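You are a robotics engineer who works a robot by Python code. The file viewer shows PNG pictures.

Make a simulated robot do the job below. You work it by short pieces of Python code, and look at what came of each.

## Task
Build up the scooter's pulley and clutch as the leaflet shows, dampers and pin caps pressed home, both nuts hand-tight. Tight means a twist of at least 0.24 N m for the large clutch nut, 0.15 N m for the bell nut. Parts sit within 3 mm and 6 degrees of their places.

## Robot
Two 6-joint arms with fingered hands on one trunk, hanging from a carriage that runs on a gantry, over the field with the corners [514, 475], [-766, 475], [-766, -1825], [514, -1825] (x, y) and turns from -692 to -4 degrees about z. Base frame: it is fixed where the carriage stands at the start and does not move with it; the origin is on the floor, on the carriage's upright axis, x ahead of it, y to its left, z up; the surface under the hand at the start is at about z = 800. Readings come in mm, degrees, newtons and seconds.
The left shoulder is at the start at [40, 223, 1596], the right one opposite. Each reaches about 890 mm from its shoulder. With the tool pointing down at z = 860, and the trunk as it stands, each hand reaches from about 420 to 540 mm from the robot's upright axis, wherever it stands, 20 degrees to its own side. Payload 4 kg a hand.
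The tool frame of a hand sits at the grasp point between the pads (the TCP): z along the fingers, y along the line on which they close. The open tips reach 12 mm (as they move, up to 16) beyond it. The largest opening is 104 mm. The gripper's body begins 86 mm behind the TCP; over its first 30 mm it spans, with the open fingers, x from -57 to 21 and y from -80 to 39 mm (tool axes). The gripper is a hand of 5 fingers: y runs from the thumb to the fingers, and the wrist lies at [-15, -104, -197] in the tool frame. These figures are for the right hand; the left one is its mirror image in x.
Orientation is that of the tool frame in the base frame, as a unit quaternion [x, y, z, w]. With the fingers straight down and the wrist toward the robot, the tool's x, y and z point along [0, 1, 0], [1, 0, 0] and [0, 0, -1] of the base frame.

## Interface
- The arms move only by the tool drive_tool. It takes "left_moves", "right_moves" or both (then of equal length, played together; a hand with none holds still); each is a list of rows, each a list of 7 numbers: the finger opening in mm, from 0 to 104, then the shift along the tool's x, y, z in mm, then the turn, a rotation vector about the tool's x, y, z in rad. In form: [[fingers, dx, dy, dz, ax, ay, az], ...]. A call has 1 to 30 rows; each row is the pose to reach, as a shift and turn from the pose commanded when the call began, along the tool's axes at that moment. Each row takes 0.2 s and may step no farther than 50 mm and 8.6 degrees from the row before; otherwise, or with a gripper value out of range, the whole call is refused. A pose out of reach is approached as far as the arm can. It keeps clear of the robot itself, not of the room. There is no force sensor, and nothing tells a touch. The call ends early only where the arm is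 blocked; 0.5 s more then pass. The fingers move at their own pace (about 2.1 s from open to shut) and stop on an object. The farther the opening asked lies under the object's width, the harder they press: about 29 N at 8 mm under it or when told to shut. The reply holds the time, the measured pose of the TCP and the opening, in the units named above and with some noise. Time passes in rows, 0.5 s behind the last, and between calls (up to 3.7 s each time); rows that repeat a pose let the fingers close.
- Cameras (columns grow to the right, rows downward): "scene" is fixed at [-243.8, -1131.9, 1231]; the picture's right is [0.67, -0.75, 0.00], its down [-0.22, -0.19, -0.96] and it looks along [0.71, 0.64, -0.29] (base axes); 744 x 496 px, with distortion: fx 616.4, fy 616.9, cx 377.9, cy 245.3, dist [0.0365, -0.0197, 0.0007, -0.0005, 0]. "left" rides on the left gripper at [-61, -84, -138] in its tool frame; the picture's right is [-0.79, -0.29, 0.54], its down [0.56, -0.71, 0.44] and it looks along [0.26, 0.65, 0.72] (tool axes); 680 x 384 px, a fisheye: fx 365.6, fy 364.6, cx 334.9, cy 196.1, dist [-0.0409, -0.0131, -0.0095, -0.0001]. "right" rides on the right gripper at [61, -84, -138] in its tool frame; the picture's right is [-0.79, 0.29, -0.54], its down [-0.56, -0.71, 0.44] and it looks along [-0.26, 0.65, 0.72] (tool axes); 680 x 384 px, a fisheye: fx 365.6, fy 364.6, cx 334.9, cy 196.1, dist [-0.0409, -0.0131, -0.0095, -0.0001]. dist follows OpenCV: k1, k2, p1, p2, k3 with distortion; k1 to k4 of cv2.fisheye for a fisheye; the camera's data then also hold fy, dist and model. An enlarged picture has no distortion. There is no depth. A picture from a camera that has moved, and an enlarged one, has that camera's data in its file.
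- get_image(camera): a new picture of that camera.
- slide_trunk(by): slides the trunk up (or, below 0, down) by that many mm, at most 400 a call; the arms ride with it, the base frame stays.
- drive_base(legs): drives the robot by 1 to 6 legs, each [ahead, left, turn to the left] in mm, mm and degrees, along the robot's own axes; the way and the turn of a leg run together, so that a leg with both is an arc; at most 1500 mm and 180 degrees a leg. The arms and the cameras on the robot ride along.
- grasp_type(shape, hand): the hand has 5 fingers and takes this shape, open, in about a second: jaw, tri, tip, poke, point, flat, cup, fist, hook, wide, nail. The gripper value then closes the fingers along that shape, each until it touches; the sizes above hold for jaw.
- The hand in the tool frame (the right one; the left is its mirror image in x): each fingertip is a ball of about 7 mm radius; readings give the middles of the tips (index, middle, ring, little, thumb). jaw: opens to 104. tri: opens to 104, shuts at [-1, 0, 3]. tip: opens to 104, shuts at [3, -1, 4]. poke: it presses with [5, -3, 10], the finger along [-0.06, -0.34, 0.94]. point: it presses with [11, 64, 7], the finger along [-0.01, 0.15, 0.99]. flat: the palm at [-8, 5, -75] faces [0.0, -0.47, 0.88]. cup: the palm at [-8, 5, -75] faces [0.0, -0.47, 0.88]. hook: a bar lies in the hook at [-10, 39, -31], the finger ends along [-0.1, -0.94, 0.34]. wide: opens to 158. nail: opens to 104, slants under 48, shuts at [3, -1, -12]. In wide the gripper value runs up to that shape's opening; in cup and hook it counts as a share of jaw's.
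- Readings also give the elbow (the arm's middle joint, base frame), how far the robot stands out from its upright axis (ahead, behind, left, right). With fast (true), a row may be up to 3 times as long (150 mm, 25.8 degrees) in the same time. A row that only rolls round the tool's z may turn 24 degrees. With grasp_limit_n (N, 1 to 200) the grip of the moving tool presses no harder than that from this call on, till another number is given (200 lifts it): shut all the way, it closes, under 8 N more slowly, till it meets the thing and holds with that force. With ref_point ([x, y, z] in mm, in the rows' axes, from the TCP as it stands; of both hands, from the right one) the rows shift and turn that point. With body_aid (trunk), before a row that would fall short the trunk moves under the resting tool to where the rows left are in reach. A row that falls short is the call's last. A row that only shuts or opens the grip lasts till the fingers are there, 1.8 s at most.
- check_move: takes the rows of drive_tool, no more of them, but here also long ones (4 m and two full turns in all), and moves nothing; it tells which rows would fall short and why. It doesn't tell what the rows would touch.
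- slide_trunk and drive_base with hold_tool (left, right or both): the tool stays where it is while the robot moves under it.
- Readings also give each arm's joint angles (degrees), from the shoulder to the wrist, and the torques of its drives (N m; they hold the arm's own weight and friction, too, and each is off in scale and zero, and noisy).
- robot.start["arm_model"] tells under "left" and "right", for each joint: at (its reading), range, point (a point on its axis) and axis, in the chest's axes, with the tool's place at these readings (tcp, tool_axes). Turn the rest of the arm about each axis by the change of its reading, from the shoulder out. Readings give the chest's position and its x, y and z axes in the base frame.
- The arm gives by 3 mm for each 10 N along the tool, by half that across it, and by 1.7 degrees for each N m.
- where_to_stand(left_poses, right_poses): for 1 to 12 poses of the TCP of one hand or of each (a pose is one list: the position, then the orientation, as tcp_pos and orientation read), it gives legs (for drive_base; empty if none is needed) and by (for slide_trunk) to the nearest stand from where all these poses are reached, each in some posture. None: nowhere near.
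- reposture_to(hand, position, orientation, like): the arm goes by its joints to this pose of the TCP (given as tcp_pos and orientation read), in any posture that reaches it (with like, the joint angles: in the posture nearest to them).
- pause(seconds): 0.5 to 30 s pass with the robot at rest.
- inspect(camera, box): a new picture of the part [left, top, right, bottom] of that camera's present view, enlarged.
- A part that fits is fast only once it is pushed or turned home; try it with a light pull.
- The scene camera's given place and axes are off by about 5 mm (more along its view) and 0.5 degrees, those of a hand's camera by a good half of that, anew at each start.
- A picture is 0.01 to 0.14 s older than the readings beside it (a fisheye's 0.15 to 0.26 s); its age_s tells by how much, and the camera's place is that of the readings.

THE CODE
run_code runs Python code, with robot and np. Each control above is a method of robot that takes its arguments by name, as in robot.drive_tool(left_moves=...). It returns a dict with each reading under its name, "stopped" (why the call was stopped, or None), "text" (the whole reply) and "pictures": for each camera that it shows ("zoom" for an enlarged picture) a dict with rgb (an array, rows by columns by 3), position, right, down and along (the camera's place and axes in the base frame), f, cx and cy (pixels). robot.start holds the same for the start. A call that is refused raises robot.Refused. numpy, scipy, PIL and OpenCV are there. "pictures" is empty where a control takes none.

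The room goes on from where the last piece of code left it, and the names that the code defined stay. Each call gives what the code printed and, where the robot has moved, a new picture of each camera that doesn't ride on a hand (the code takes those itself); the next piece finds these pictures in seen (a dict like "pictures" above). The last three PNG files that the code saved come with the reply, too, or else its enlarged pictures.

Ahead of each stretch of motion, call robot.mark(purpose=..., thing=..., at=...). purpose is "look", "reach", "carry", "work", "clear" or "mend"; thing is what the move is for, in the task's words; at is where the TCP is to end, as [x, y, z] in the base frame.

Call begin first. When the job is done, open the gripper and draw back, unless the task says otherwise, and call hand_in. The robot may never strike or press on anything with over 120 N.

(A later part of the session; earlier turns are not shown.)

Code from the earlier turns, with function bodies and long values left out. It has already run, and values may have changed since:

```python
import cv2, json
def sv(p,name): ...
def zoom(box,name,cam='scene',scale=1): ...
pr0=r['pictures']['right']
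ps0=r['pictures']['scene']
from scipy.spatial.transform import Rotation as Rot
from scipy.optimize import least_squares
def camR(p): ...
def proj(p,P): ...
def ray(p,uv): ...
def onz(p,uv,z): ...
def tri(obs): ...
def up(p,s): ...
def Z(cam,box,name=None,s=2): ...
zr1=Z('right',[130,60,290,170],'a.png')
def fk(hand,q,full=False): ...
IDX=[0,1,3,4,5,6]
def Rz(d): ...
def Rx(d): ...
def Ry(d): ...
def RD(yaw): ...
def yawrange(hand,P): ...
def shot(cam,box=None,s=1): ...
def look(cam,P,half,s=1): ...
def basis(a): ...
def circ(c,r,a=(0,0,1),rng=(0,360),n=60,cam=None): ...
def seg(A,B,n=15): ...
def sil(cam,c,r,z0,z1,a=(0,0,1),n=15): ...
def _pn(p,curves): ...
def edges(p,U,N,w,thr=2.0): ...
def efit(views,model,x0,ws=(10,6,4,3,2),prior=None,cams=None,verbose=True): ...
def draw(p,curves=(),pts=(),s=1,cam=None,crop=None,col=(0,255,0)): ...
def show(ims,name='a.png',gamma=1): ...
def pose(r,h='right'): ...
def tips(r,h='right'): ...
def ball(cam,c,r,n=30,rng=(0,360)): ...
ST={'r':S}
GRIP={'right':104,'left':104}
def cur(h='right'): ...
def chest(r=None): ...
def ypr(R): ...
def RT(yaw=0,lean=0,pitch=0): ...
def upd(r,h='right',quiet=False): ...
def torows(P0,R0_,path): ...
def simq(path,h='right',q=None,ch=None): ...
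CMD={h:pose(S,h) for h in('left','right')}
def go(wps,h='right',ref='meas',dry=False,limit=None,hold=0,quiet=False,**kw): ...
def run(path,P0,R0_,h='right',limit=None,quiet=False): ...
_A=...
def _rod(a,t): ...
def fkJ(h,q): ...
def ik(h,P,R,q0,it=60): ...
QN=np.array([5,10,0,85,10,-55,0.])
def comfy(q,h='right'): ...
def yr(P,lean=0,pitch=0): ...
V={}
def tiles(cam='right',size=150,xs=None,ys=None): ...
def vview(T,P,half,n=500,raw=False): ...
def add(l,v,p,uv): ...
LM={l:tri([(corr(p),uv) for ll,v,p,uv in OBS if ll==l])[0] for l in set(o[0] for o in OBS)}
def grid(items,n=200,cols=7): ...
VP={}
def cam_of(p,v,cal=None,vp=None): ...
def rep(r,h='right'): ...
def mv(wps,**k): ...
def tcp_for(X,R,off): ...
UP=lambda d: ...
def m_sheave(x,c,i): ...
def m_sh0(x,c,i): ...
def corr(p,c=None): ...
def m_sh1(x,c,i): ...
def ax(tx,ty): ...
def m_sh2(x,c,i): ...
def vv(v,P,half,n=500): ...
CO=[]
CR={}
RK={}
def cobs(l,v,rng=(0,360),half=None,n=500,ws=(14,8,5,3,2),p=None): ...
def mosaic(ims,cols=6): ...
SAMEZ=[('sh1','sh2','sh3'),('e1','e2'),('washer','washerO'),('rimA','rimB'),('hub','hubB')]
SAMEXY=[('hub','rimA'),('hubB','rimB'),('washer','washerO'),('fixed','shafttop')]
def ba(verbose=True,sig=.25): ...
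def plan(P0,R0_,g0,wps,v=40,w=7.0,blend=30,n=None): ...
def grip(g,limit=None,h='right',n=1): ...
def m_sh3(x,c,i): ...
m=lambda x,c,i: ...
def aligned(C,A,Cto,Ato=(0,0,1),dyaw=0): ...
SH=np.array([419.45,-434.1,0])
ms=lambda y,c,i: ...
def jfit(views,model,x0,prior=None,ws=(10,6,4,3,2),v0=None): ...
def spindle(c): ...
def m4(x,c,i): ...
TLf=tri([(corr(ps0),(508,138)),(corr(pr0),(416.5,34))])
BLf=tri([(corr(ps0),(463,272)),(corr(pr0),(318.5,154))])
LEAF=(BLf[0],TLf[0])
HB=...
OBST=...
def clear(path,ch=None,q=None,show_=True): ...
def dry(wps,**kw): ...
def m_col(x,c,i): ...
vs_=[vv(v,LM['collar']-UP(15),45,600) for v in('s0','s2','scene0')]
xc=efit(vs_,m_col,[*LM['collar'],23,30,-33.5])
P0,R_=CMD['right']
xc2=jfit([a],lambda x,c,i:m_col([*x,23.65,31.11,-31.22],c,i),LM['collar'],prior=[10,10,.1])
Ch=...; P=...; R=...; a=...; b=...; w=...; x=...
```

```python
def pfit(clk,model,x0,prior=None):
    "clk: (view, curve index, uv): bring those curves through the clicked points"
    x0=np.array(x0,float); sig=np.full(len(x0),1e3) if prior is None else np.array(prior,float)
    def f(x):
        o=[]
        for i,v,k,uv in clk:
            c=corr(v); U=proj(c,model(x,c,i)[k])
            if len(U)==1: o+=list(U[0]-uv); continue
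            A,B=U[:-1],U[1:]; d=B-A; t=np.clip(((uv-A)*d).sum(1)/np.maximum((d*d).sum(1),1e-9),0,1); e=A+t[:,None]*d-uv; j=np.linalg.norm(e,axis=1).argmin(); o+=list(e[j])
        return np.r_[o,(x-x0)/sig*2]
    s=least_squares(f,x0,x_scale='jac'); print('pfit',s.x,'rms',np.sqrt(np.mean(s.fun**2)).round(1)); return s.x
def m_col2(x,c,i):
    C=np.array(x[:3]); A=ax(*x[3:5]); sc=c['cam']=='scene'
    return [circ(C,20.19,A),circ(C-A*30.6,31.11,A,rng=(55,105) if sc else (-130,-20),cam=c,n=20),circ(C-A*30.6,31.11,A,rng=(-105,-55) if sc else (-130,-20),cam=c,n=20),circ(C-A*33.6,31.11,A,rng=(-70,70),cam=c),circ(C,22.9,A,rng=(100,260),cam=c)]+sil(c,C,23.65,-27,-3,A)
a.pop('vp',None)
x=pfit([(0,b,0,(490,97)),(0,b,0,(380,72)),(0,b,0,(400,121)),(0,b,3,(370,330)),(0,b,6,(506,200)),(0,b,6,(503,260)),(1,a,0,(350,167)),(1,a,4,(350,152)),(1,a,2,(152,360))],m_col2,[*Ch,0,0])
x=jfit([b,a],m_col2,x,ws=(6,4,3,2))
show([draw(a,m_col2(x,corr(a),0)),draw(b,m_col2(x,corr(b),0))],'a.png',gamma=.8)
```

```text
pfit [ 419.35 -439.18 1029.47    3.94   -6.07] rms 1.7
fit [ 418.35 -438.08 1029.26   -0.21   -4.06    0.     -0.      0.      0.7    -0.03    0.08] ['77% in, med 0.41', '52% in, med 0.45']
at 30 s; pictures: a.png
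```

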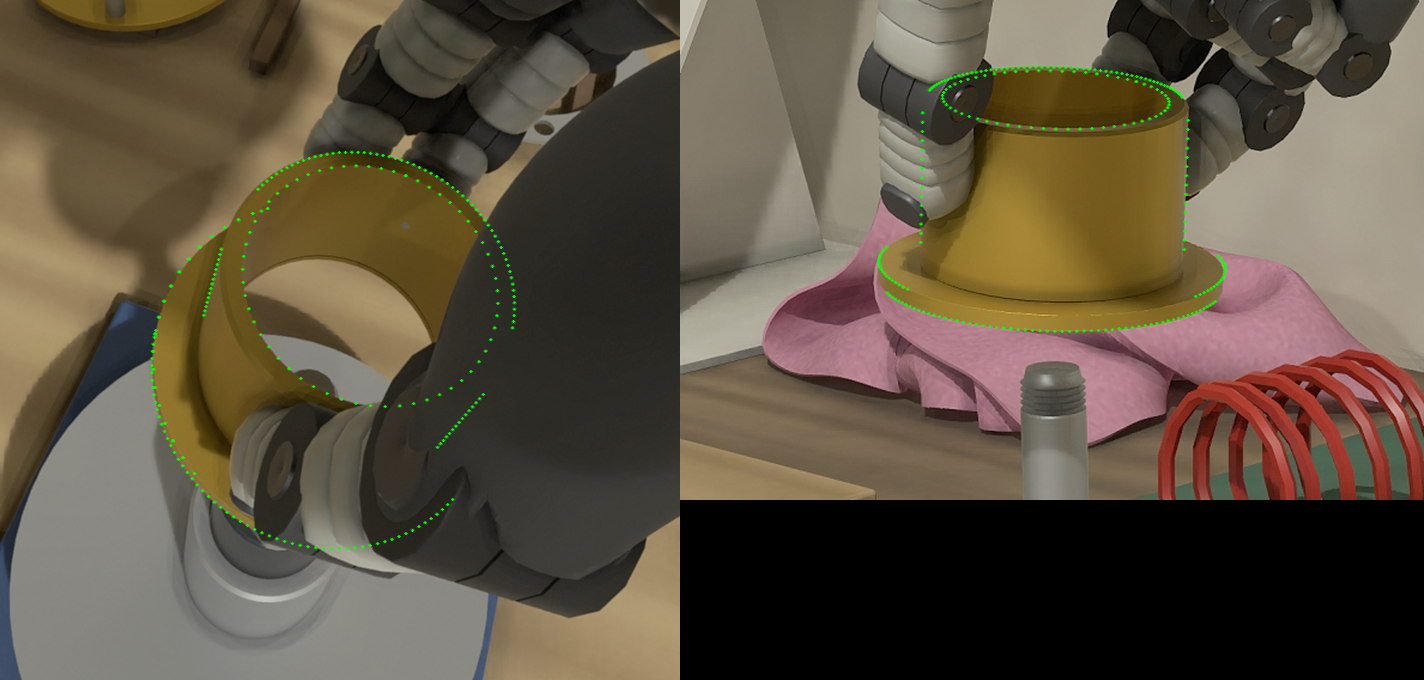

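```python
P,R=aligned(x[:3],ax(*x[3:5]),SH+UP(941))
r=mv([(P+UP(72),R,None,10),(P,R,None,20)],blend=5)
Ch=SH+UP(941); a=look('right',Ch,50); b=look('scene',Ch-UP(20),42)
def m5(x,c,i): return m_col2(x,c,i)+([] if c['cam']=='scene' else spindle(c)+sil(c,SH,6.05,946,967))
x=jfit([b,a],m5,[*Ch,0,0],ws=(10,6,4,3,2))
show([draw(a,m5(x,corr(a),0)),draw(b,m5(x,corr(b),0))],'a.png',gamma=.8); print('bottom',x[:3]-ax(*x[3:5])*33.6-SH)
```

```text
t=32.0  [ 421.  -431.1  932.1] ypr [-0.07 20.78  0.09] | -cmd [ 0.48  0.6  -1.04] [-0.17 -0.11 -0.06] w 36.2 q [-11  41   0  92  63 -44  -3] cz 1472.4
fit [ 419.99 -433.11  940.84    0.53    0.29    0.     -0.      0.     -0.32   -1.72    0.54] ['63% in, med 0.39', '51% in, med 0.64']
bottom [  0.23   0.82 907.24]
at 32 s; pictures: scene, a.png
```

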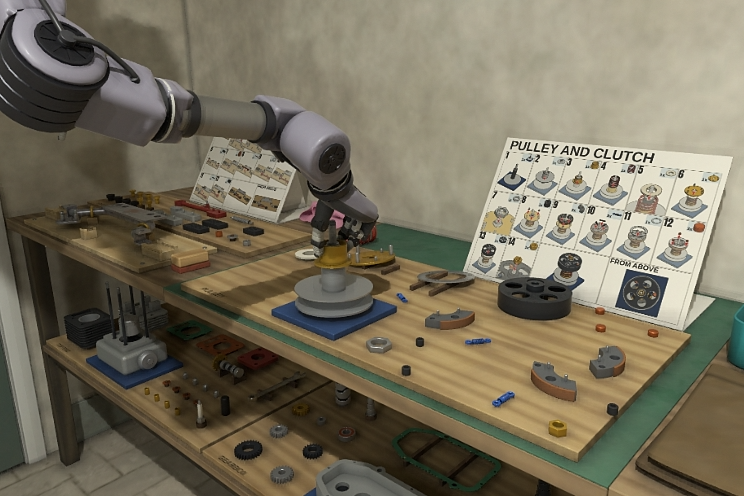

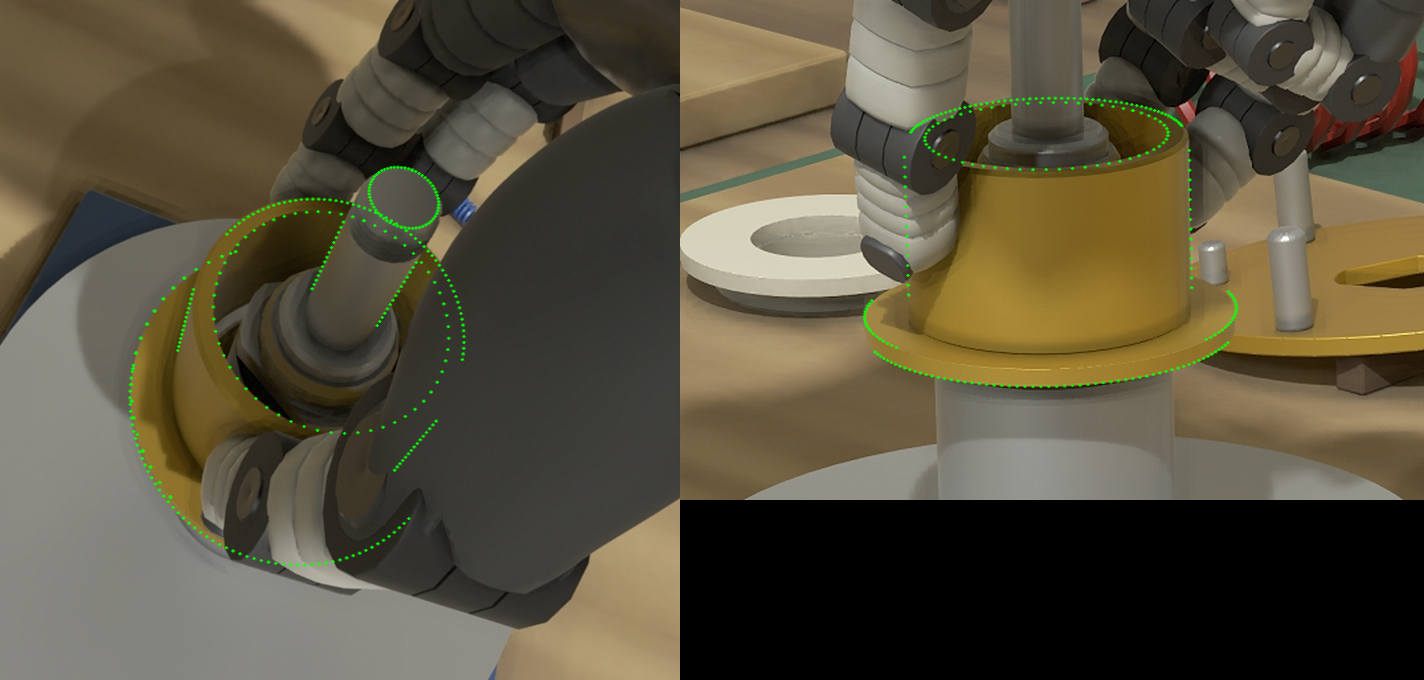

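```python
P,R=aligned(x[:3],ax(*x[3:5]),SH+UP(939.5))
r=mv([(P,R,None,1.5),(P-UP(9),R,None,4)],blend=0)
b=look('scene',SH+UP(910),42); x=efit([b],m_col2,[*SH[:2],930.5,0,0],ws=(14,10,6,4,3,2),prior=[.5,.5,10,2,2])
if abs(x[2]-930.5)<1.2 and np.hypot(*x[3:])<2:
    P,R=CMD['right']; d=x[2]-(865.7+33.6+.3)
    r=mv([(P-UP(d-5),R,None,10),(P-UP(d),R,None,4)],blend=0)
    b=look('scene',SH+UP(890),50); x=efit([b],m_col2,[*SH[:2],899.6,0,0],ws=(14,10,6,4,3,2),prior=[.5,.5,10,2,2])
a=look('right',SH+UP(930),60)
show([draw(a,s=.7),draw(b,m_col2(x,corr(b),0))],'a.png',gamma=.8)
```

```text
t=33.3  [ 419.3 -433.2  923.8] ypr [-0.06 21.35 -0.32] | -cmd [-0.75 -0.55  0.99] [ 0.11  0.   -0.05] w 36.2 q [-11  40   0  90  65 -43  -5] cz 1472.4
fit [ 419.65 -434.5   931.53   -0.23   -1.66] ['66% in, med 0.34']
t=34.7  [ 419.5 -432.   889.4] ypr [-0.04 21.11 -0.24] | -cmd [-0.55  0.65 -1.48] [-0.13  0.08 -0.04] w 36.1 q [ -8  36   0  83  66 -43 -12] cz 1472.4
fit [ 419.46 -434.03  898.39    0.64   -0.13] ['55% in, med 0.40']
at 35 s; pictures: scene, a.png
```

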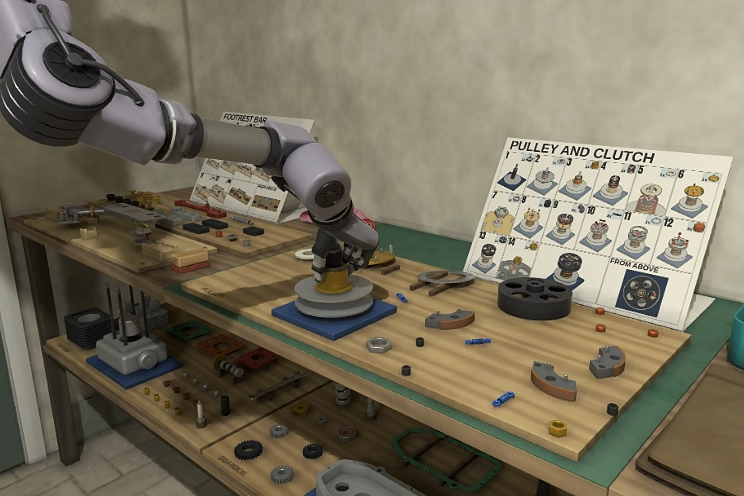

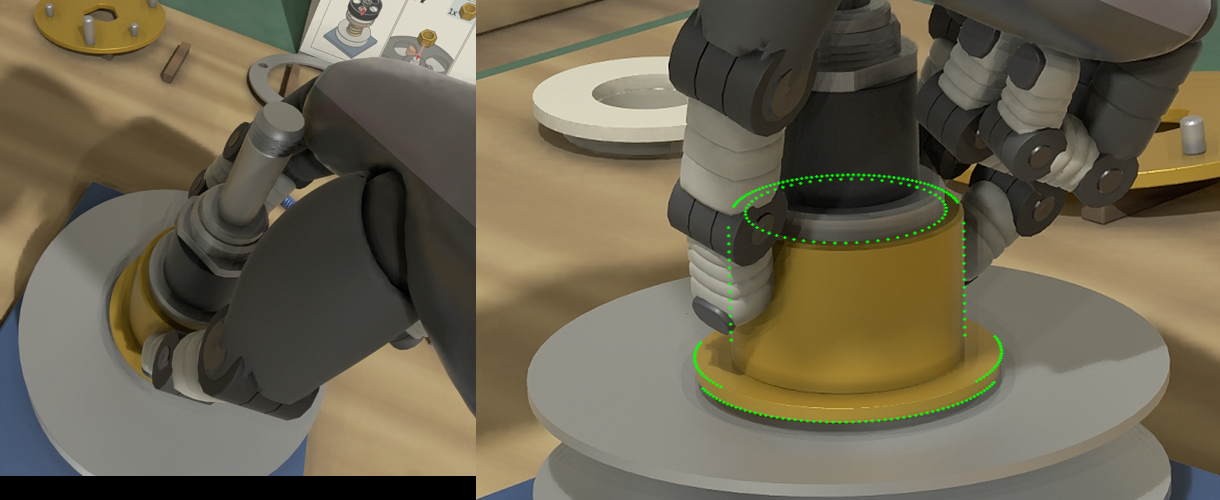

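```python
LM['spin']=SH+UP(978.6); RK['spin']='spin'; CR['spin']=4.95; SAMEXY.append(('spin','fixed')); SAMEZ.append(('spin','shafttop'))
ims=[cobs('spin',v,half=9,ws=(25,14,8,5,3,2),n=300) for v in('s0','s6','s7')]+[cobs(l,v,rg,ws=(16,8,5,3,2),n=400) for l,rg in(('washer',(0,360)),('washerO',(80,280))) for v in('s5','s6','s7')]+[cobs('collar',v,ws=(10,5,3,2),n=300) for v in('s6','s7','s8')]
G=[(v+' '+l,vv(v,LM[l],8,125),LM[l]) for v in('s5','s6','s7','s8') for l in('pinL1','pinL2','pinL3','pinS1','pinS2','pinS3')]
show(np.vstack([mosaic(ims,6)[::2,::2],grid(G,cols=6)]),'a.png',gamma=.8)
C=np.array([780,-155,831.])
show([vv(v,C,55,400) for v in('s0','s5','scene0')],'b.png',gamma=.7)
```

```text
at 35 s; pictures: a.png, b.png
```

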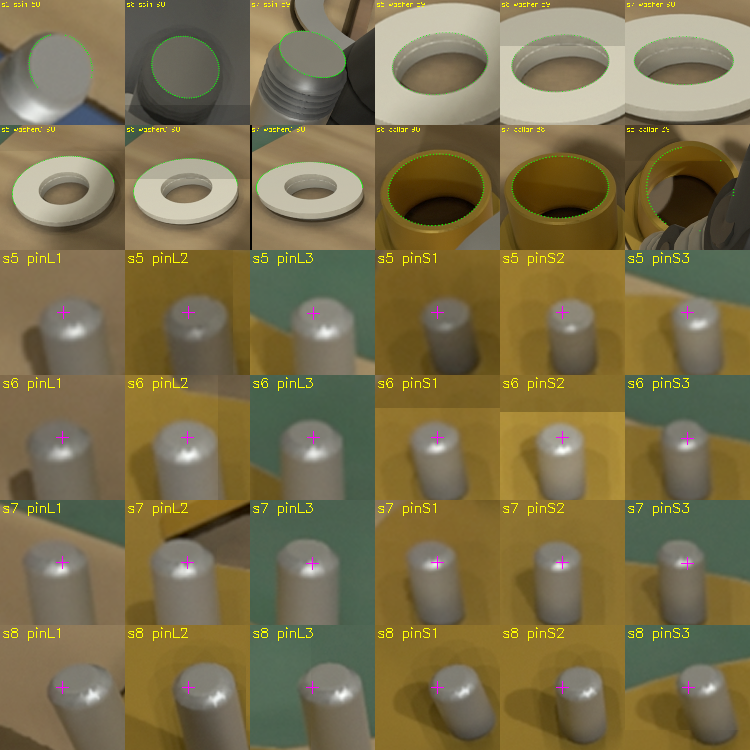

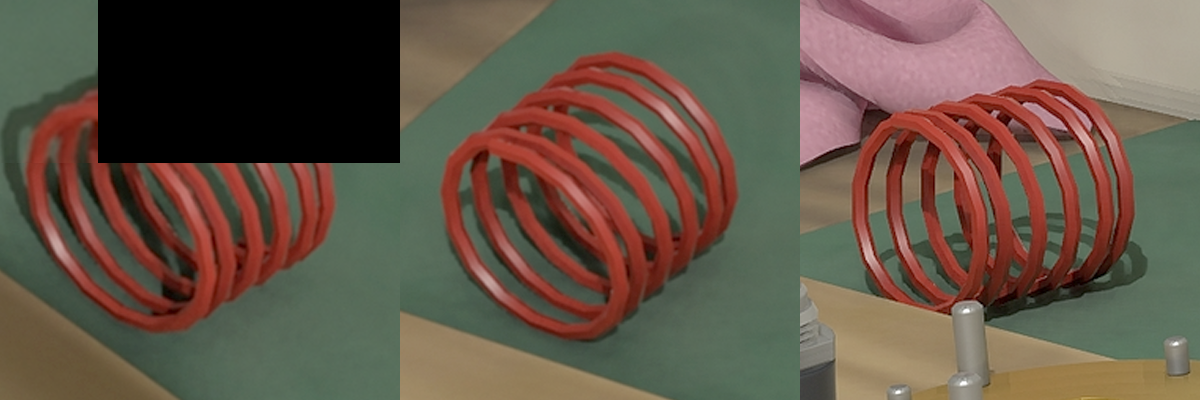

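```python
cl=[(72,313),(197,313),(323,314),(446,312),(570,313),(696,312),(59,436),(185,436),(311,436),(434,435),(560,435),(684,433),(55,553),(182,552),(308,552),(430,552),(556,553),(682,551),(80,680),(206,679),(331,679),(454,680),(580,681),(702,679)]
for (nm,p,P),(u,v) in zip(G,cl):
    vn,l=nm.split(); add(l,vn,p,(u%125,v%125))
CO[:]=[o for o in CO if not(o[1]=='s8')]
lsd=ba()
for l in ('spin','fixed','collar','washer','e1','sh1','sh2','pinL1','pinL2','pinL3','pinS1','pinS2','pinS3'): print(l,LM[l],lsd[l])
```

```text
rms 0.15 [] []
scene [ 0.04 -0.13  0.22] [-4.1   1.82 -0.68]
right [-0.21 -0.03  0.25] [-2.18 -0.72  0.35]
s0 [0.02 0.03 0.03] [ 0.13 -0.2   0.67]
s1 [-0.09  0.08  0.1 ] [ 0.1   0.62 -0.97]
s2 [ 0.07 -0.05 -0.11] [-0.52 -0.9  -0.2 ]
s3 [ 0.01  0.04 -0.13] [ 0.17 -3.58 -4.52]
s4 [-0.02 -0.04 -0.03] [ 0.17 -0.03 -0.47]
s5 [ 0.03 -0.05 -0.04] [-0.53 -0.1   0.25]
s6 [-0.05 -0.01  0.01] [ 0.44 -0.6   0.43]
s7 [0.03 0.04 0.11] [0.22 0.88 0.33]
s8 [-0.03 -0.01 -0.01] [-0.27  0.31  0.07]
{'bore': 15.2, 'ci': 20.16, 'frim': 65.03, 'rim': 64.94, 'spin': 4.87, 'wi': 15.36, 'wo': 31.03}
spin [ 417.33 -434.45  979.38] [0.95 0.93 1.5 ]
fixed [ 417.36 -434.48  842.02] [0.95 0.94 1.62]
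collar [ 507.37 -309.56  850.75] [1.02 0.94 1.62]
washer [ 595.43 -175.54  827.65] [1.16 1.03 1.68]
e1 [ 547.63 -466.54  822.43] [1.09 1.07 1.67]
sh1 [ 485.25 -587.79  831.36] [1.08 1.14 1.68]
sh2 [ 432.41 -817.98  831.4 ] [1.24 1.41 1.68]
pinL1 [ 674.73 -242.19  842.39] [1.29 1.1  1.7 ]
pinL2 [ 615.5  -297.85  849.53] [1.12 1.05 1.66]
pinL3 [ 693.34 -320.69  852.15] [1.25 1.15 1.67]
pinS1 [ 638.74 -253.11  831.51] [1.21 1.06 1.7 ]
pinS2 [ 641.75 -325.21  840.52] [1.16 1.09 1.67]
pinS3 [ 702.7  -286.72  835.77] [1.3  1.15 1.7 ]
at 35 s; pictures: none, as the robot has not moved
```

```python
SH=np.array([417.35,-434.45,0]); ZT=979.4; ZB=817.4
def spindle(c): return [circ(SH+UP(ZT),4.87)]
OBST.update(spindle=(SH[:2],6,ZT),sleeve=(SH[:2],15,941),hub=(SH[:2],24,905),disc=(SH[:2],66,867))
def redmask(p):
    im=p['rgb'].astype(float); R_,G_,B_=im[...,0],im[...,1],im[...,2]
    m=(R_>1.75*G_+8)&(R_>1.75*B_+8)&(abs(G_-B_)<.2*R_); m=cv2.morphologyEx(m.astype(np.uint8),cv2.MORPH_OPEN,np.ones((3,3)))
    return m>0
def cylpts(x,dim,n=48):
    C=np.array(x[:3]); A=np.array(x[3:6]); A=A/np.linalg.norm(A); return [circ(C+A*s*(dim[1]/2-dim[2]),dim[0]-dim[2],A,n=n) for s in(-1,1)]
def hullfit(views,x0,dim,fitdim=False,skip=None):
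    th=np.radians(np.arange(0,360,10)); N=np.c_[np.cos(th),np.sin(th)]; H=[]
    for v in views:
        yy,xx=np.nonzero(redmask(v)); H.append((np.c_[xx,yy]@N.T).max(0)+.5)
    def f(x):
        d=[*x[6:8],dim[2]] if fitdim else dim; o=[]
        for v,h in zip(views,H):
            c=corr(v); X=np.vstack(cylpts(x,d)); k=c['f']/((X-c['position'])@c['along']); U=proj(c,X)
            sc=np.sqrt(1+((np.c_[(U[:,0]-c['cx']),(U[:,1]-c['cy'])]/c['f'])@N.T)**2)
            o.append(((U@N.T+d[2]*k[:,None]*sc).max(0)-h)/k.mean())
        return np.r_[np.concatenate(o),(np.linalg.norm(x[3:6])-1)*10]
    s=least_squares(f,np.r_[x0,dim[:2]] if fitdim else x0,loss='cauchy',f_scale=.6); print('hull',s.x,np.median(abs(s.fun)).round(2)); return s.x
C=np.array([778,-155,832.]); zr1['vp']=VP['s0']; V['zr1']=[zr1]; VP['zr1']=VP['s0']
vs_=[vv(v,C,55,500) for v in('zr1','s5','scene0')]
xr=hullfit(vs_,[*C,1,0,0],[28,60,1.8],True); DIM=[*xr[6:8],1.8]; VP.pop('zr1')
print(np.degrees(np.arctan2(xr[4],xr[3])))
show([draw(v,cylpts(xr,DIM),s=.8) for v in vs_],'a.png',gamma=.8)
```

```text
hull [ 777.95 -152.23  831.71    1.     -0.08   -0.02   28.72   55.98] 0.22
-4.44927737034974
at 35 s; pictures: a.png
```

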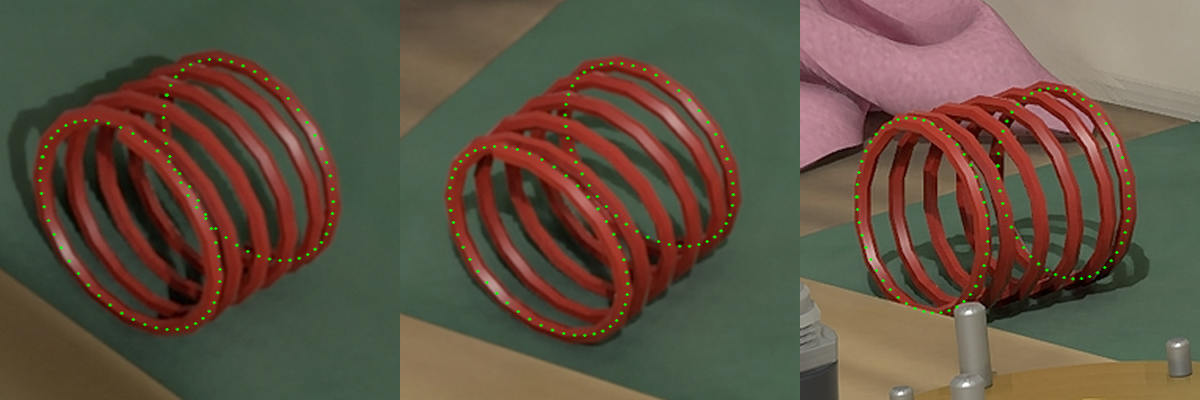

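```python
def ikbest(P,R):
    best=(None,1e9)
    for q0 in (QN,[30,0,0,40,0,-60,0],[-20,45,0,95,60,-45,0],[10,10,0,70,60,-80,-60],[0,20,0,80,-40,-50,90]):
        q,e=ik('right',np.array(P,float),R,q0,40)
        if e<best[1] and q[5]<0: best=(q,e)
        if best[1]<.1: break
    return best
def margin(q,e):
    if q is None or e>1: return -99
    rg=_A['right'][3]; return min(min(min(q[i]-rg[i,0],rg[i,1]-q[i]) for i in IDX),-q[5]-10,q[3]-15)
need={'spr':[([778,-152,832],RT(85.5,-45))],'sprhi':[([417,-434,1015],RT(y,45)) for y in(-60,-30,0,30)],'sprlo':[([417,-434,897],RT(y,45)) for y in(-60,-30,0,30)],'wash':[([595,-175,828],RT(y,0)) for y in(0,30)],'plate':[([661,-288,828],RT(0,0))],'sh':[([417,-434,1000],RT(y,0)) for y in(-30,0,30)]}
for cz in (1472,1430):
  for bx in (100,160,220):
    for by in (-60,0,60):
        print(cz,bx,by,{k:[int(margin(*ikbest(np.array(P)-[bx,by,cz],R))) for P,R in v] for k,v in need.items()})
```

```text
1472 100 -60 {'spr': [-99], 'sprhi': [18, -99, 11, 48], 'sprlo': [-99, 0, 31, 37], 'wash': [5, 10], 'plate': [18], 'sh': [17, 16, 19]}
1472 100 0 {'spr': [-99], 'sprhi': [4, -99, 4, 41], 'sprlo': [-99, 0, 39, 29], 'wash': [11, 18], 'plate': [24], 'sh': [21, 19, -1]}
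1472 100 60 {'spr': [-99], 'sprhi': [-99, -99, 8, 29], 'sprlo': [-99, 12, 38, -99], 'wash': [18, 25], 'plate': [23], 'sh': [21, -99, -99]}
1472 160 -60 {'spr': [16], 'sprhi': [6, -99, -99, 32], 'sprlo': [-99, -99, 26, 43], 'wash': [3, 9], 'plate': [17], 'sh': [12, 12, -99]}
1472 160 0 {'spr': [22], 'sprhi': [-99, -99, -99, 28], 'sprlo': [-99, -99, 29, 35], 'wash': [10, 17], 'plate': [25], 'sh': [13, -99, -99]}
1472 160 60 {'spr': [16], 'sprhi': [-99, -99, -99, 32], 'sprlo': [-99, -99, 29, 12], 'wash': [18, 25], 'plate': [27], 'sh': [-99, -99, -99]}
1472 220 -60 {'spr': [14], 'sprhi': [-99, -99, -99, 6], 'sprlo': [-99, -99, 22, 39], 'wash': [0, 7], 'plate': [17], 'sh': [9, -99, -99]}
1472 220 0 {'spr': [21], 'sprhi': [-99, -99, -99, 6], 'sprlo': [-99, -99, 17, 40], 'wash': [8, 16], 'plate': [25], 'sh': [-99, -99, -99]}
1472 220 60 {'spr': [28], 'sprhi': [-99, -99, -99, 14], 'sprlo': [-99, -99, 18, 27], 'wash': [17, 26], 'plate': [28], 'sh': [-99, -99, -99]}
1430 100 -60 {'spr': [-99], 'sprhi': [15, -99, -99, 38], 'sprlo': [6, -1, 24, 41], 'wash': [3, 9], 'plate': [18], 'sh': [10, 10, -99]}
1430 100 0 {'spr': [-99], 'sprhi': [-99, -99, -99, 34], 'sprlo': [-99, -8, 32, 33], 'wash': [10, 17], 'plate': [25], 'sh': [14, -99, -99]}
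1430 100 60 {'spr': [-99], 'sprhi': [-99, -99, -99, 33], 'sprlo': [-99, -99, 33, 21], 'wash': [18, 25], 'plate': [31], 'sh': [-99, -99, -99]}
1430 160 -60 {'spr': [14], 'sprhi': [-99, -99, -99, 5], 'sprlo': [-99, -99, 19, 44], 'wash': [0, 7], 'plate': [17], 'sh': [5, -99, -99]}
1430 160 0 {'spr': [21], 'sprhi': [-99, -99, -99, 7], 'sprlo': [-99, -99, 17, 40], 'wash': [8, 16], 'plate': [25], 'sh': [-99, -99, -99]}
1430 160 60 {'spr': [27], 'sprhi': [-99, -99, -99, 17], 'sprlo': [-99, -99, 18, 28], 'wash': [17, 25], 'plate': [33], 'sh': [-99, -99, -99]}
1430 220 -60 {'spr': [13], 'sprhi': [-99, -99, -99, -99], 'sprlo': [-99, -99, 4, 32], 'wash': [-99, 4], 'plate': [16], 'sh': [3, -99, -99]}
1430 220 0 {'spr': [20], 'sprhi': [-99, -99, -99, -99], 'sprlo': [-99, -99, 0, 37], 'wash': [6, 15], 'plate': [25], 'sh': [-99, -99, -99]}
1430 220 60 {'spr': [28], 'sprhi': [-99, -99, -99, -99], 'sprlo': [-99, -99, 4, 34], 'wash': [16, 26], 'plate': [34], 'sh': [-99, -99, -99]}
at 35 s; pictures: none, as the robot has not moved
```

```python
def base(dx,dy,**k):
    h=np.radians(ST['r']['robot x, y, heading'][2]); r=robot.drive_base(legs=[[float(dx),float(dy),0]],**k); b0=np.array(ST['r']['robot x, y, heading']); b1=np.array(r['robot x, y, heading'])
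    print('base',b0,'->',b1); d=np.r_[b1[:2]-b0[:2],0]
    for hd in CMD:
        if k.get('hold_tool')!=hd:
            Pm,Rm=pose(r,hd); Pe=CMD[hd][0]+d; CMD[hd]=((Pe+Pm)/2 if np.linalg.norm(Pe-Pm)<3 else Pm,Rot.from_matrix([CMD[hd][1],Rm]).mean().as_matrix())
    return upd(r)
def trunk(by):
    r=robot.slide_trunk(by=by)
    for hd in CMD: CMD[hd]=(CMD[hd][0]+UP(by),CMD[hd][1])
    return upd(r)
CMD['left']=pose(ST['r'],'left')
P0,R_=CMD['right']; RS=RT(85.5,-45); PS=tcp_for([778,-152.2,831.7],RS,[-.5,0,3.5])
w=[(P0+[0,-12,35],R_,70,25),(P0+[0,-15,120],RT(5,20),72),(np.array([500,-290,1015]),RT(40,-10),80),(PS+[-150-45,0,90],RS,84)]
dry(w)
robot.mark(purpose='clear',thing='spring collar',at=[420,-450,1010])
r=grip(62)
robot.mark(purpose='reach',thing='red spring',at=list(PS))
r=mv(w); r=base(150,0)
a=look('right',xr[:3],70); b=look('scene',xr[:3],50); s_=look('scene',SH+UP(890),50)
x=efit([s_],m_col2,[*SH[:2],899.3,0,0],ws=(14,10,6,4,3,2),prior=[.5,.5,10,2,2])
show([draw(a,cylpts(xr,DIM),s=.7),draw(b,cylpts(xr,DIM),s=.6),draw(s_,m_col2(x,corr(s_),0),s=.6)],'a.png',gamma=.8)
```

```text
21 rows; ik err 0.0 q [ -15.   -3.   81.   27.  -75. -116.] [ 11.  53. 108.  71. -43.   1.] step 10.0 {'spindle': (13, 'tip'), 'sleeve': (4, 'tip'), 'hub': (-5, 'tip'), 'disc': (21, 'tip')}
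every row is in reach
t=36.2  [ 419.5 -432.3  889.9] ypr [-0.04 21.11 -0.24] | -cmd [-0.55  0.35 -0.98] [-0.13  0.08 -0.04] w 62.5 q [ -8  36   0  84  66 -43 -12] cz 1472.4
   tips [[9.3, 37.9, 3.3], [-10.1, 38.2, 5.3]] [0.0, -39.1, 3.2]
t=40.9  [ 581.  -150.4  924.5] ypr [ 85.53 -45.18   0.  ] | -cmd [0.82 1.58 0.68] [-0.02 -0.18  0.03] w 84.9 q [  10   -3    0   81   40  -53 -116] cz 1472.4
base [0.3 0.2 0.1] -> [150.3  -1.5  -0.4]
t=42.5  [ 730.6 -152.   924.7] ypr [ 85.53 -45.18   0.  ] | -cmd [0.21 0.84 0.44] [-0.01 -0.09  0.02] w 84.9 q [  10   -3    0   81   40  -53 -116] cz 1470.7
fit [ 417.39 -434.3   897.65    3.39    3.19] ['36% in, med 0.93']
at 42 s; pictures: scene, a.png
```

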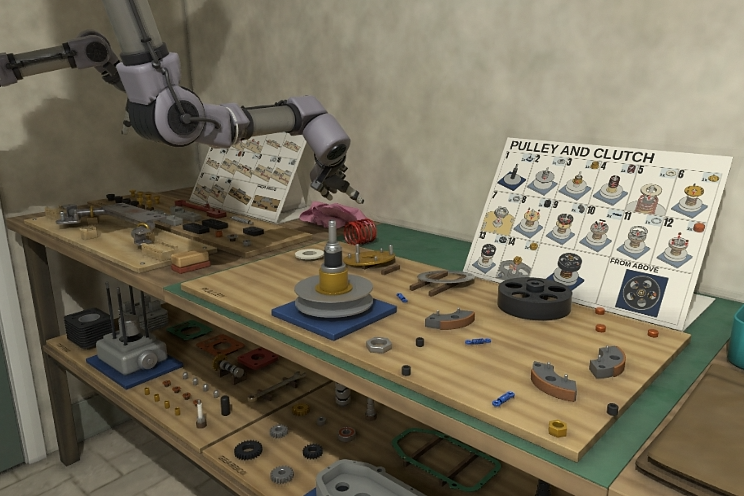

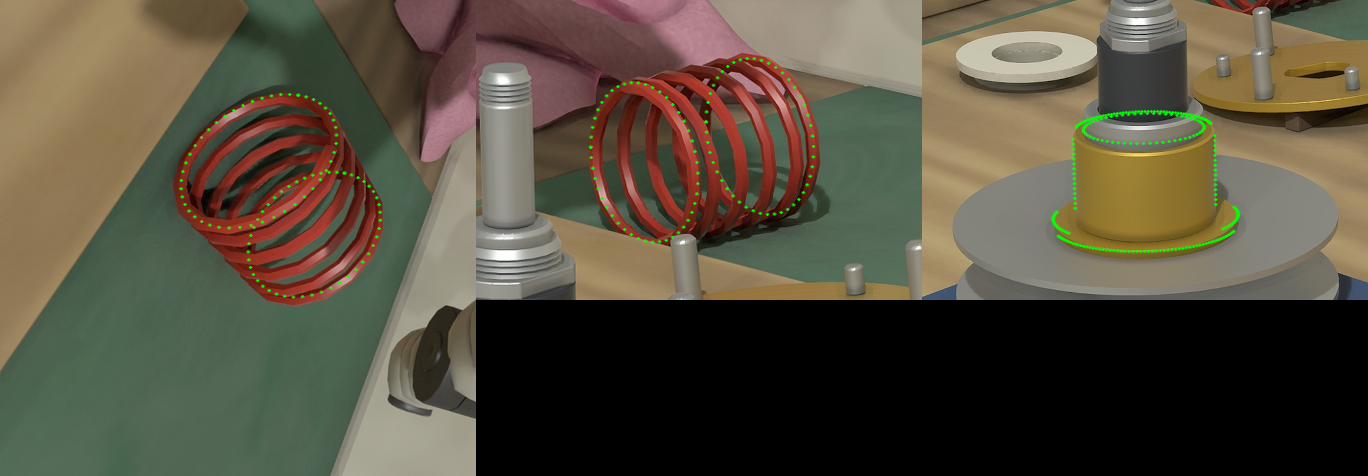

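```python
x=efit([s_],m_col2,[*SH[:2],896.5,0,0],ws=(6,4,3,2),prior=[.2,.2,10,.3,.3]); ZCOL=x[2]
x2=hullfit([a,vs_[1],vs_[2]],xr[:6],DIM); az=np.degrees(np.arctan2(x2[4],x2[3])); print(az)
RS=RT(90+az,-45); PS=tcp_for(x2[:3]-UP(.5),RS,[-.5,0,3.5])
w=[(PS+[-8,0,45],RS,84,30),(PS,RS,82,18)]; dry(w); r=mv(w)
a=look('right',x2[:3],55); b=look('scene',x2[:3],50); x3=hullfit([b],x2,DIM)
T=tips(r); show([draw(a,cylpts(x2,DIM),T,s=.75),draw(b,cylpts(x2,DIM),T)],'a.png',gamma=.8)
```

```text
fit [ 417.26 -434.36  896.59    0.06    0.02] ['68% in, med 0.41']
hull [ 776.43 -153.77  832.86    1.     -0.05   -0.06] 0.33
-2.9158040990193554
7 rows; ik err 0.0 q [  13.   -3.   33.   42.  -52. -147.] [  32.    0.   77.   66.  -39. -118.] step 10.0 {'table': (2, 'tip')}
every row is in reach
t=44.2  [ 773.2 -154.   835.8] ypr [ 86.92 -45.28  -0.05] | -cmd [-0.41 -0.38  1.32] [ 0.03 -0.28 -0.17] w 81.2 q [  31    0    0   34   66  -39 -147] cz 1470.7
hull [ 784.4  -146.88  828.57    1.     -0.04   -0.01] 0.27
at 44 s; pictures: scene, a.png
```

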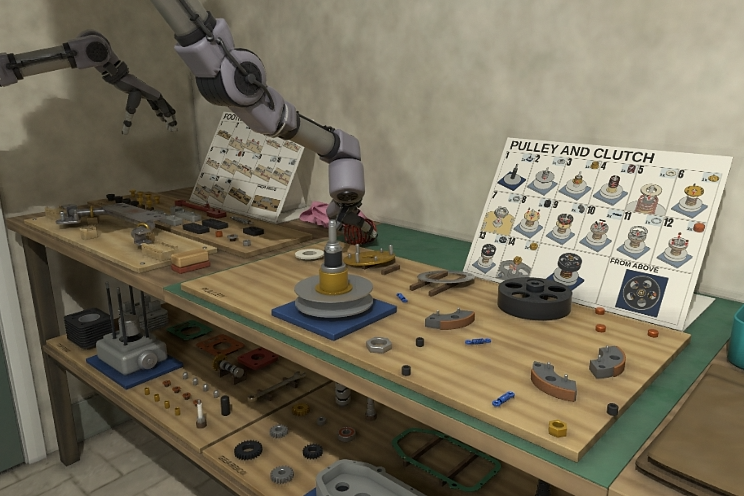

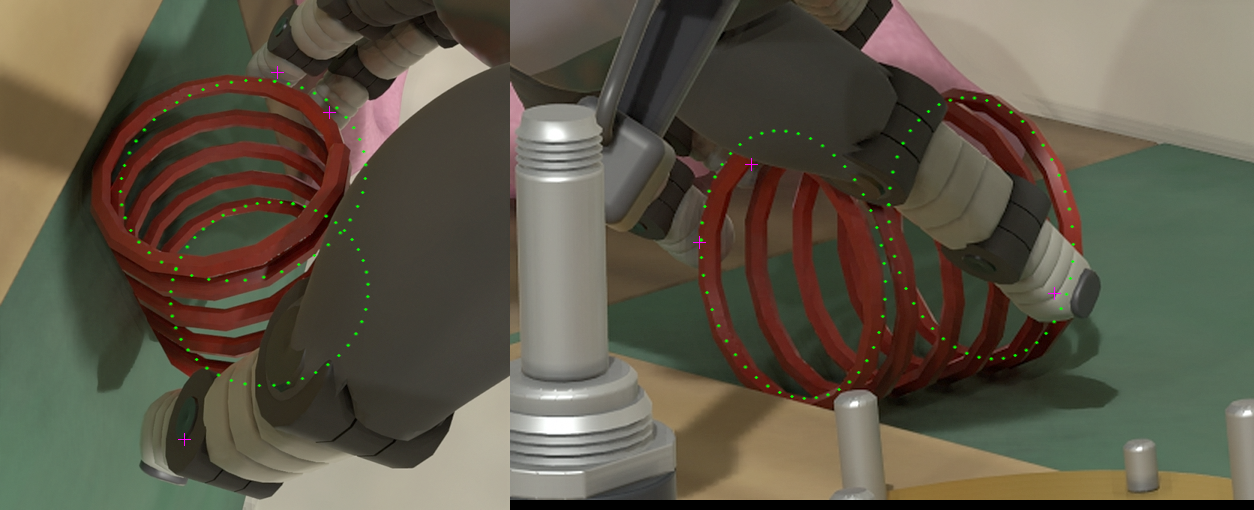

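```python
def m_spr(x,c,i):
    A=np.array([np.cos(np.radians(x[3])),np.sin(np.radians(x[3])),0]); return [circ(np.array(x[:3])+A*s*26.2,26.9,A) for s in(-1,1)]
k=1/.75
x=pfit([(1,a,0,np.array(u)*k) for u in[(102,180),(230,85),(341,170),(200,267),(135,115),(130,245)]]+[(0,b,0,u) for u in[(200,250),(290,398),(368,280),(230,350)]]+[(0,b,1,u) for u in[(455,97),(566,240),(535,150)]],m_spr,[*x2[:3],-4])
print(CMD['right'][0]+CMD['right'][1]@[-.5,0,3.5])
show([draw(a,m_spr(x,0,0),s=.6),draw(b,m_spr(x,0,0),s=.8)],'a.png',gamma=.8)
```

```text
pfit [ 776.59 -155.19  830.34   -6.73] rms 4.9
[ 776.43 -153.77  832.36]
at 44 s; pictures: a.png
```

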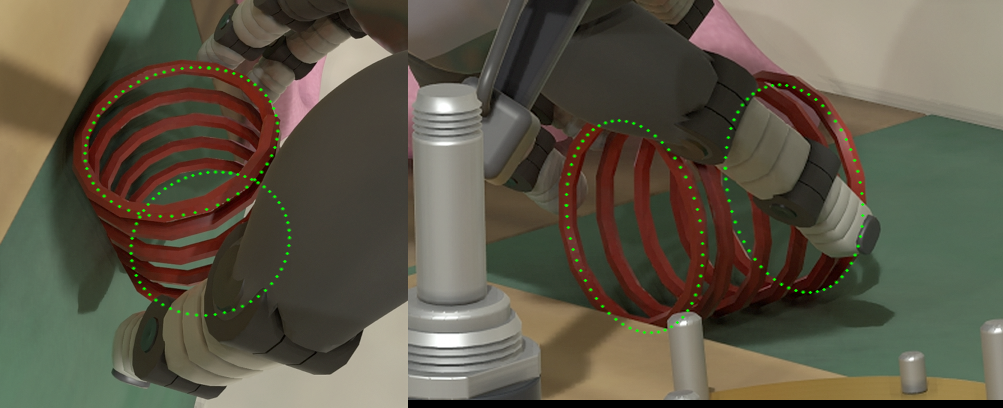

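```python
P,R=CMD['right']; r=mv([(P+[0,-.5,-1.5],RT(85.5,-45),74)]); r=grip(42,limit=20)
a=look('right',x2[:3],55); b=look('scene',x2[:3],50)
Pg,Rg=CMD['right']; off=np.array([-.5,0,3.5])
robot.mark(purpose='carry',thing='red spring',at=[417,-437,900])
R=RT(30,45); P=tcp_for(SH+UP(1022),R,off)
w=[(Pg+[-10,0,70],Rg,None,25),(np.array([660,-230,990]),RT(60,0),None),(P+[80,50,5],R,None)]
dry(w,blend=50)
T=tips(r); show([draw(a,m_spr(x,0,0),T,s=.6),draw(b,m_spr(x,0,0),T,s=.8)],'a.png',gamma=.8)
```

```text
t=45.0  [ 773.5 -153.6  833.6] ypr [ 85.59 -45.33   0.15] | -cmd [-0.11  0.52  0.62] [-0.17 -0.32  0.09] w 68.5 q [  31    0    0   34   65  -38 -146] cz 1470.7
t=46.3  [ 773.6 -153.7  833.9] ypr [ 85.53 -45.33  -0.  ] | -cmd [-0.01  0.42  0.92] [-0.02 -0.33  0.03] w 48.9 q [  31    0    0   34   65  -38 -146] cz 1470.7
   tips [[9.6, 32.5, 4.5], [-10.0, 32.2, 3.4]] [0.2, -32.9, 3.0]
20 rows; ik err 0.0 q [  -9.   -2.   44.   34.  -88. -138.] [ 27.  56.  98. 113. -40. -28.] step 12.0 {'table': (13, 'tip')}
every row is in reach
at 46 s; pictures: scene, a.png
```

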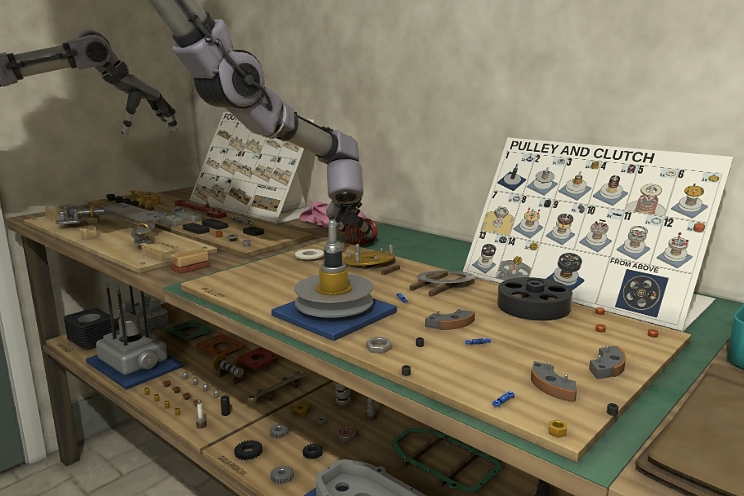

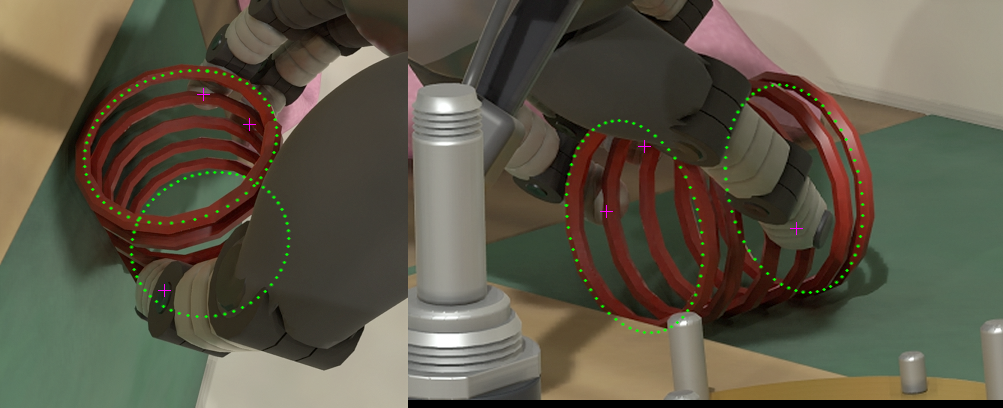

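```python
r=mv(w,blend=50); r=base(-80,-50)
Ch=CMD['right'][0]+CMD['right'][1]@off
a=look('right',Ch,55); b=look('scene',Ch-UP(15),50)
x=hullfit([b,a],[*Ch,0,0,1],DIM)
show([draw(a,cylpts(x,DIM),s=.75),draw(b,cylpts(x,DIM))],'a.png',gamma=.8)
```

```text
t=50.7  [ 497.5 -385.4 1031.1] ypr [30.1  44.98 -0.14] | -cmd [-0.91  0.89  1.27] [ 0.05 -0.13  0.1 ] w 48.3 q [ -9  56   0  90 113 -71 -30] cz 1470.7
base [150.7  -4.2   0.1] -> [ 69.7 -48.3  -0.1]
t=52.1  [ 417.4 -435.1 1030.1] ypr [29.84 44.89 -0.09] | -cmd [0. 0. 0.] [-0.03 -0.07 -0.08] w 48.3 q [-10  56   0  90 113 -71 -29] cz 1471.3
hull [ 414.89 -427.89 1025.08   -0.01   -0.04    1.  ] 3.59
at 52 s; pictures: scene, a.png
```

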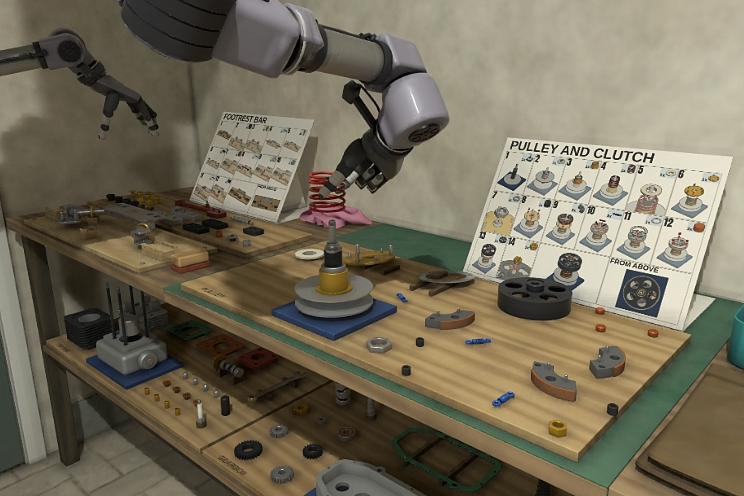

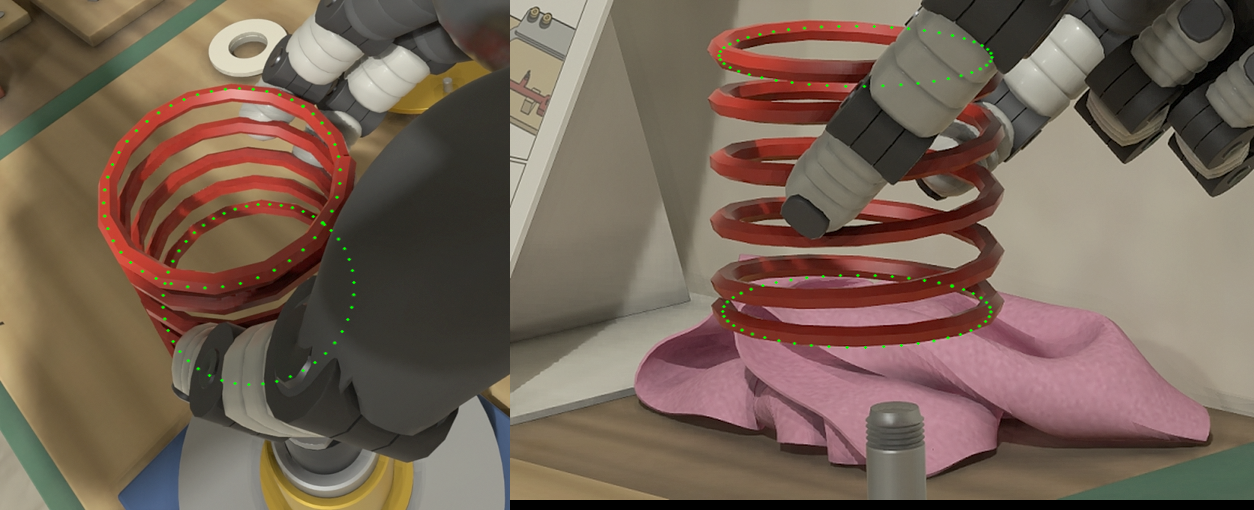

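```python
_rm=redmask
def hullfit2(views,x0,grow=14):
    global redmask
    ms={}
    for v in views:
        U=proj(corr(v),np.vstack(cylpts(x0,DIM))).astype(np.int32); m=np.zeros(v['rgb'].shape[:2],np.uint8); cv2.fillConvexPoly(m,cv2.convexHull(U),1)
        m=(cv2.dilate(m,np.ones((2*grow+13,2*grow+13)))>0)&_rm(v); n,lab,st,_=cv2.connectedComponentsWithStats(m.astype(np.uint8)); ms[id(v)]=np.isin(lab,[i for i in range(1,n) if st[i,4]>150])
    redmask=lambda v:ms[id(v)]
    x=hullfit(views,x0,DIM); redmask=_rm; return x
x=hullfit2([b,a],x); x=hullfit2([b,a],x)
P,R=CMD['right']; print(R.T@(x[:3]-P))
show([draw(a,cylpts(x,DIM),s=.6),draw(b,cylpts(x,DIM),s=.8)],'a.png',gamma=.8)
```

```text
hull [ 414.08 -428.42 1025.75    0.04   -0.02    1.  ] 0.51
hull [ 414.08 -428.42 1025.75    0.04   -0.02    1.  ] 0.51
[2.19 0.45 8.34]
at 52 s; pictures: a.png
```

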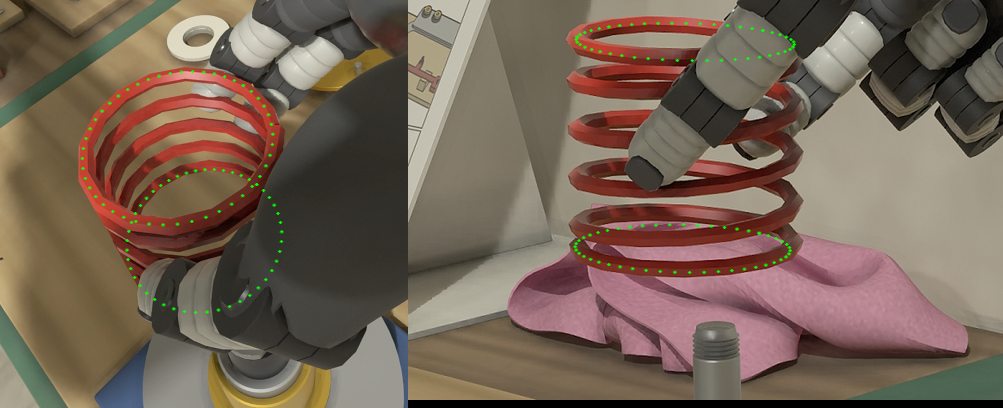

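```python
P,R=aligned(x[:3],[0.01,0,1],SH+UP(930))
w=[(P+UP(84),R,None,10),(P,R,None,22)]; dry(w,blend=5); r=mv(w,blend=5)
Ch=SH+UP(930); a=look('right',Ch,50); b=look('scene',Ch-UP(12),48)
x=hullfit2([b,a],[*Ch,0,0,1])
show([draw(a,cylpts([*Ch,0,0,1],DIM)+spindle(0),s=.75),draw(b,cylpts([*Ch,0,0,1],DIM))],'a.png',gamma=.8)
```

```text
8 rows; ik err 0.0 q [ -9.  41.  68. 100. -80. -43.] [  1.  56.  89. 113. -71. -30.] step 5.0 {'spindle': (14, 'tip'), 'sleeve': (5, 'tip'), 'hub': (14, 'tip')}
every row is in reach
t=53.9  [ 421.  -438.5  933.3] ypr [29.81 44.75 -0.59] | -cmd [ 0.37  2.63 -1.09] [ 0.11  0.01 -0.11] w 47.7 q [  2  41   0  68 100 -80 -42] cz 1471.3
hull [ 416.95 -435.14  930.23   -0.01   -0.06    1.  ] 0.6
at 54 s; pictures: scene, a.png
```

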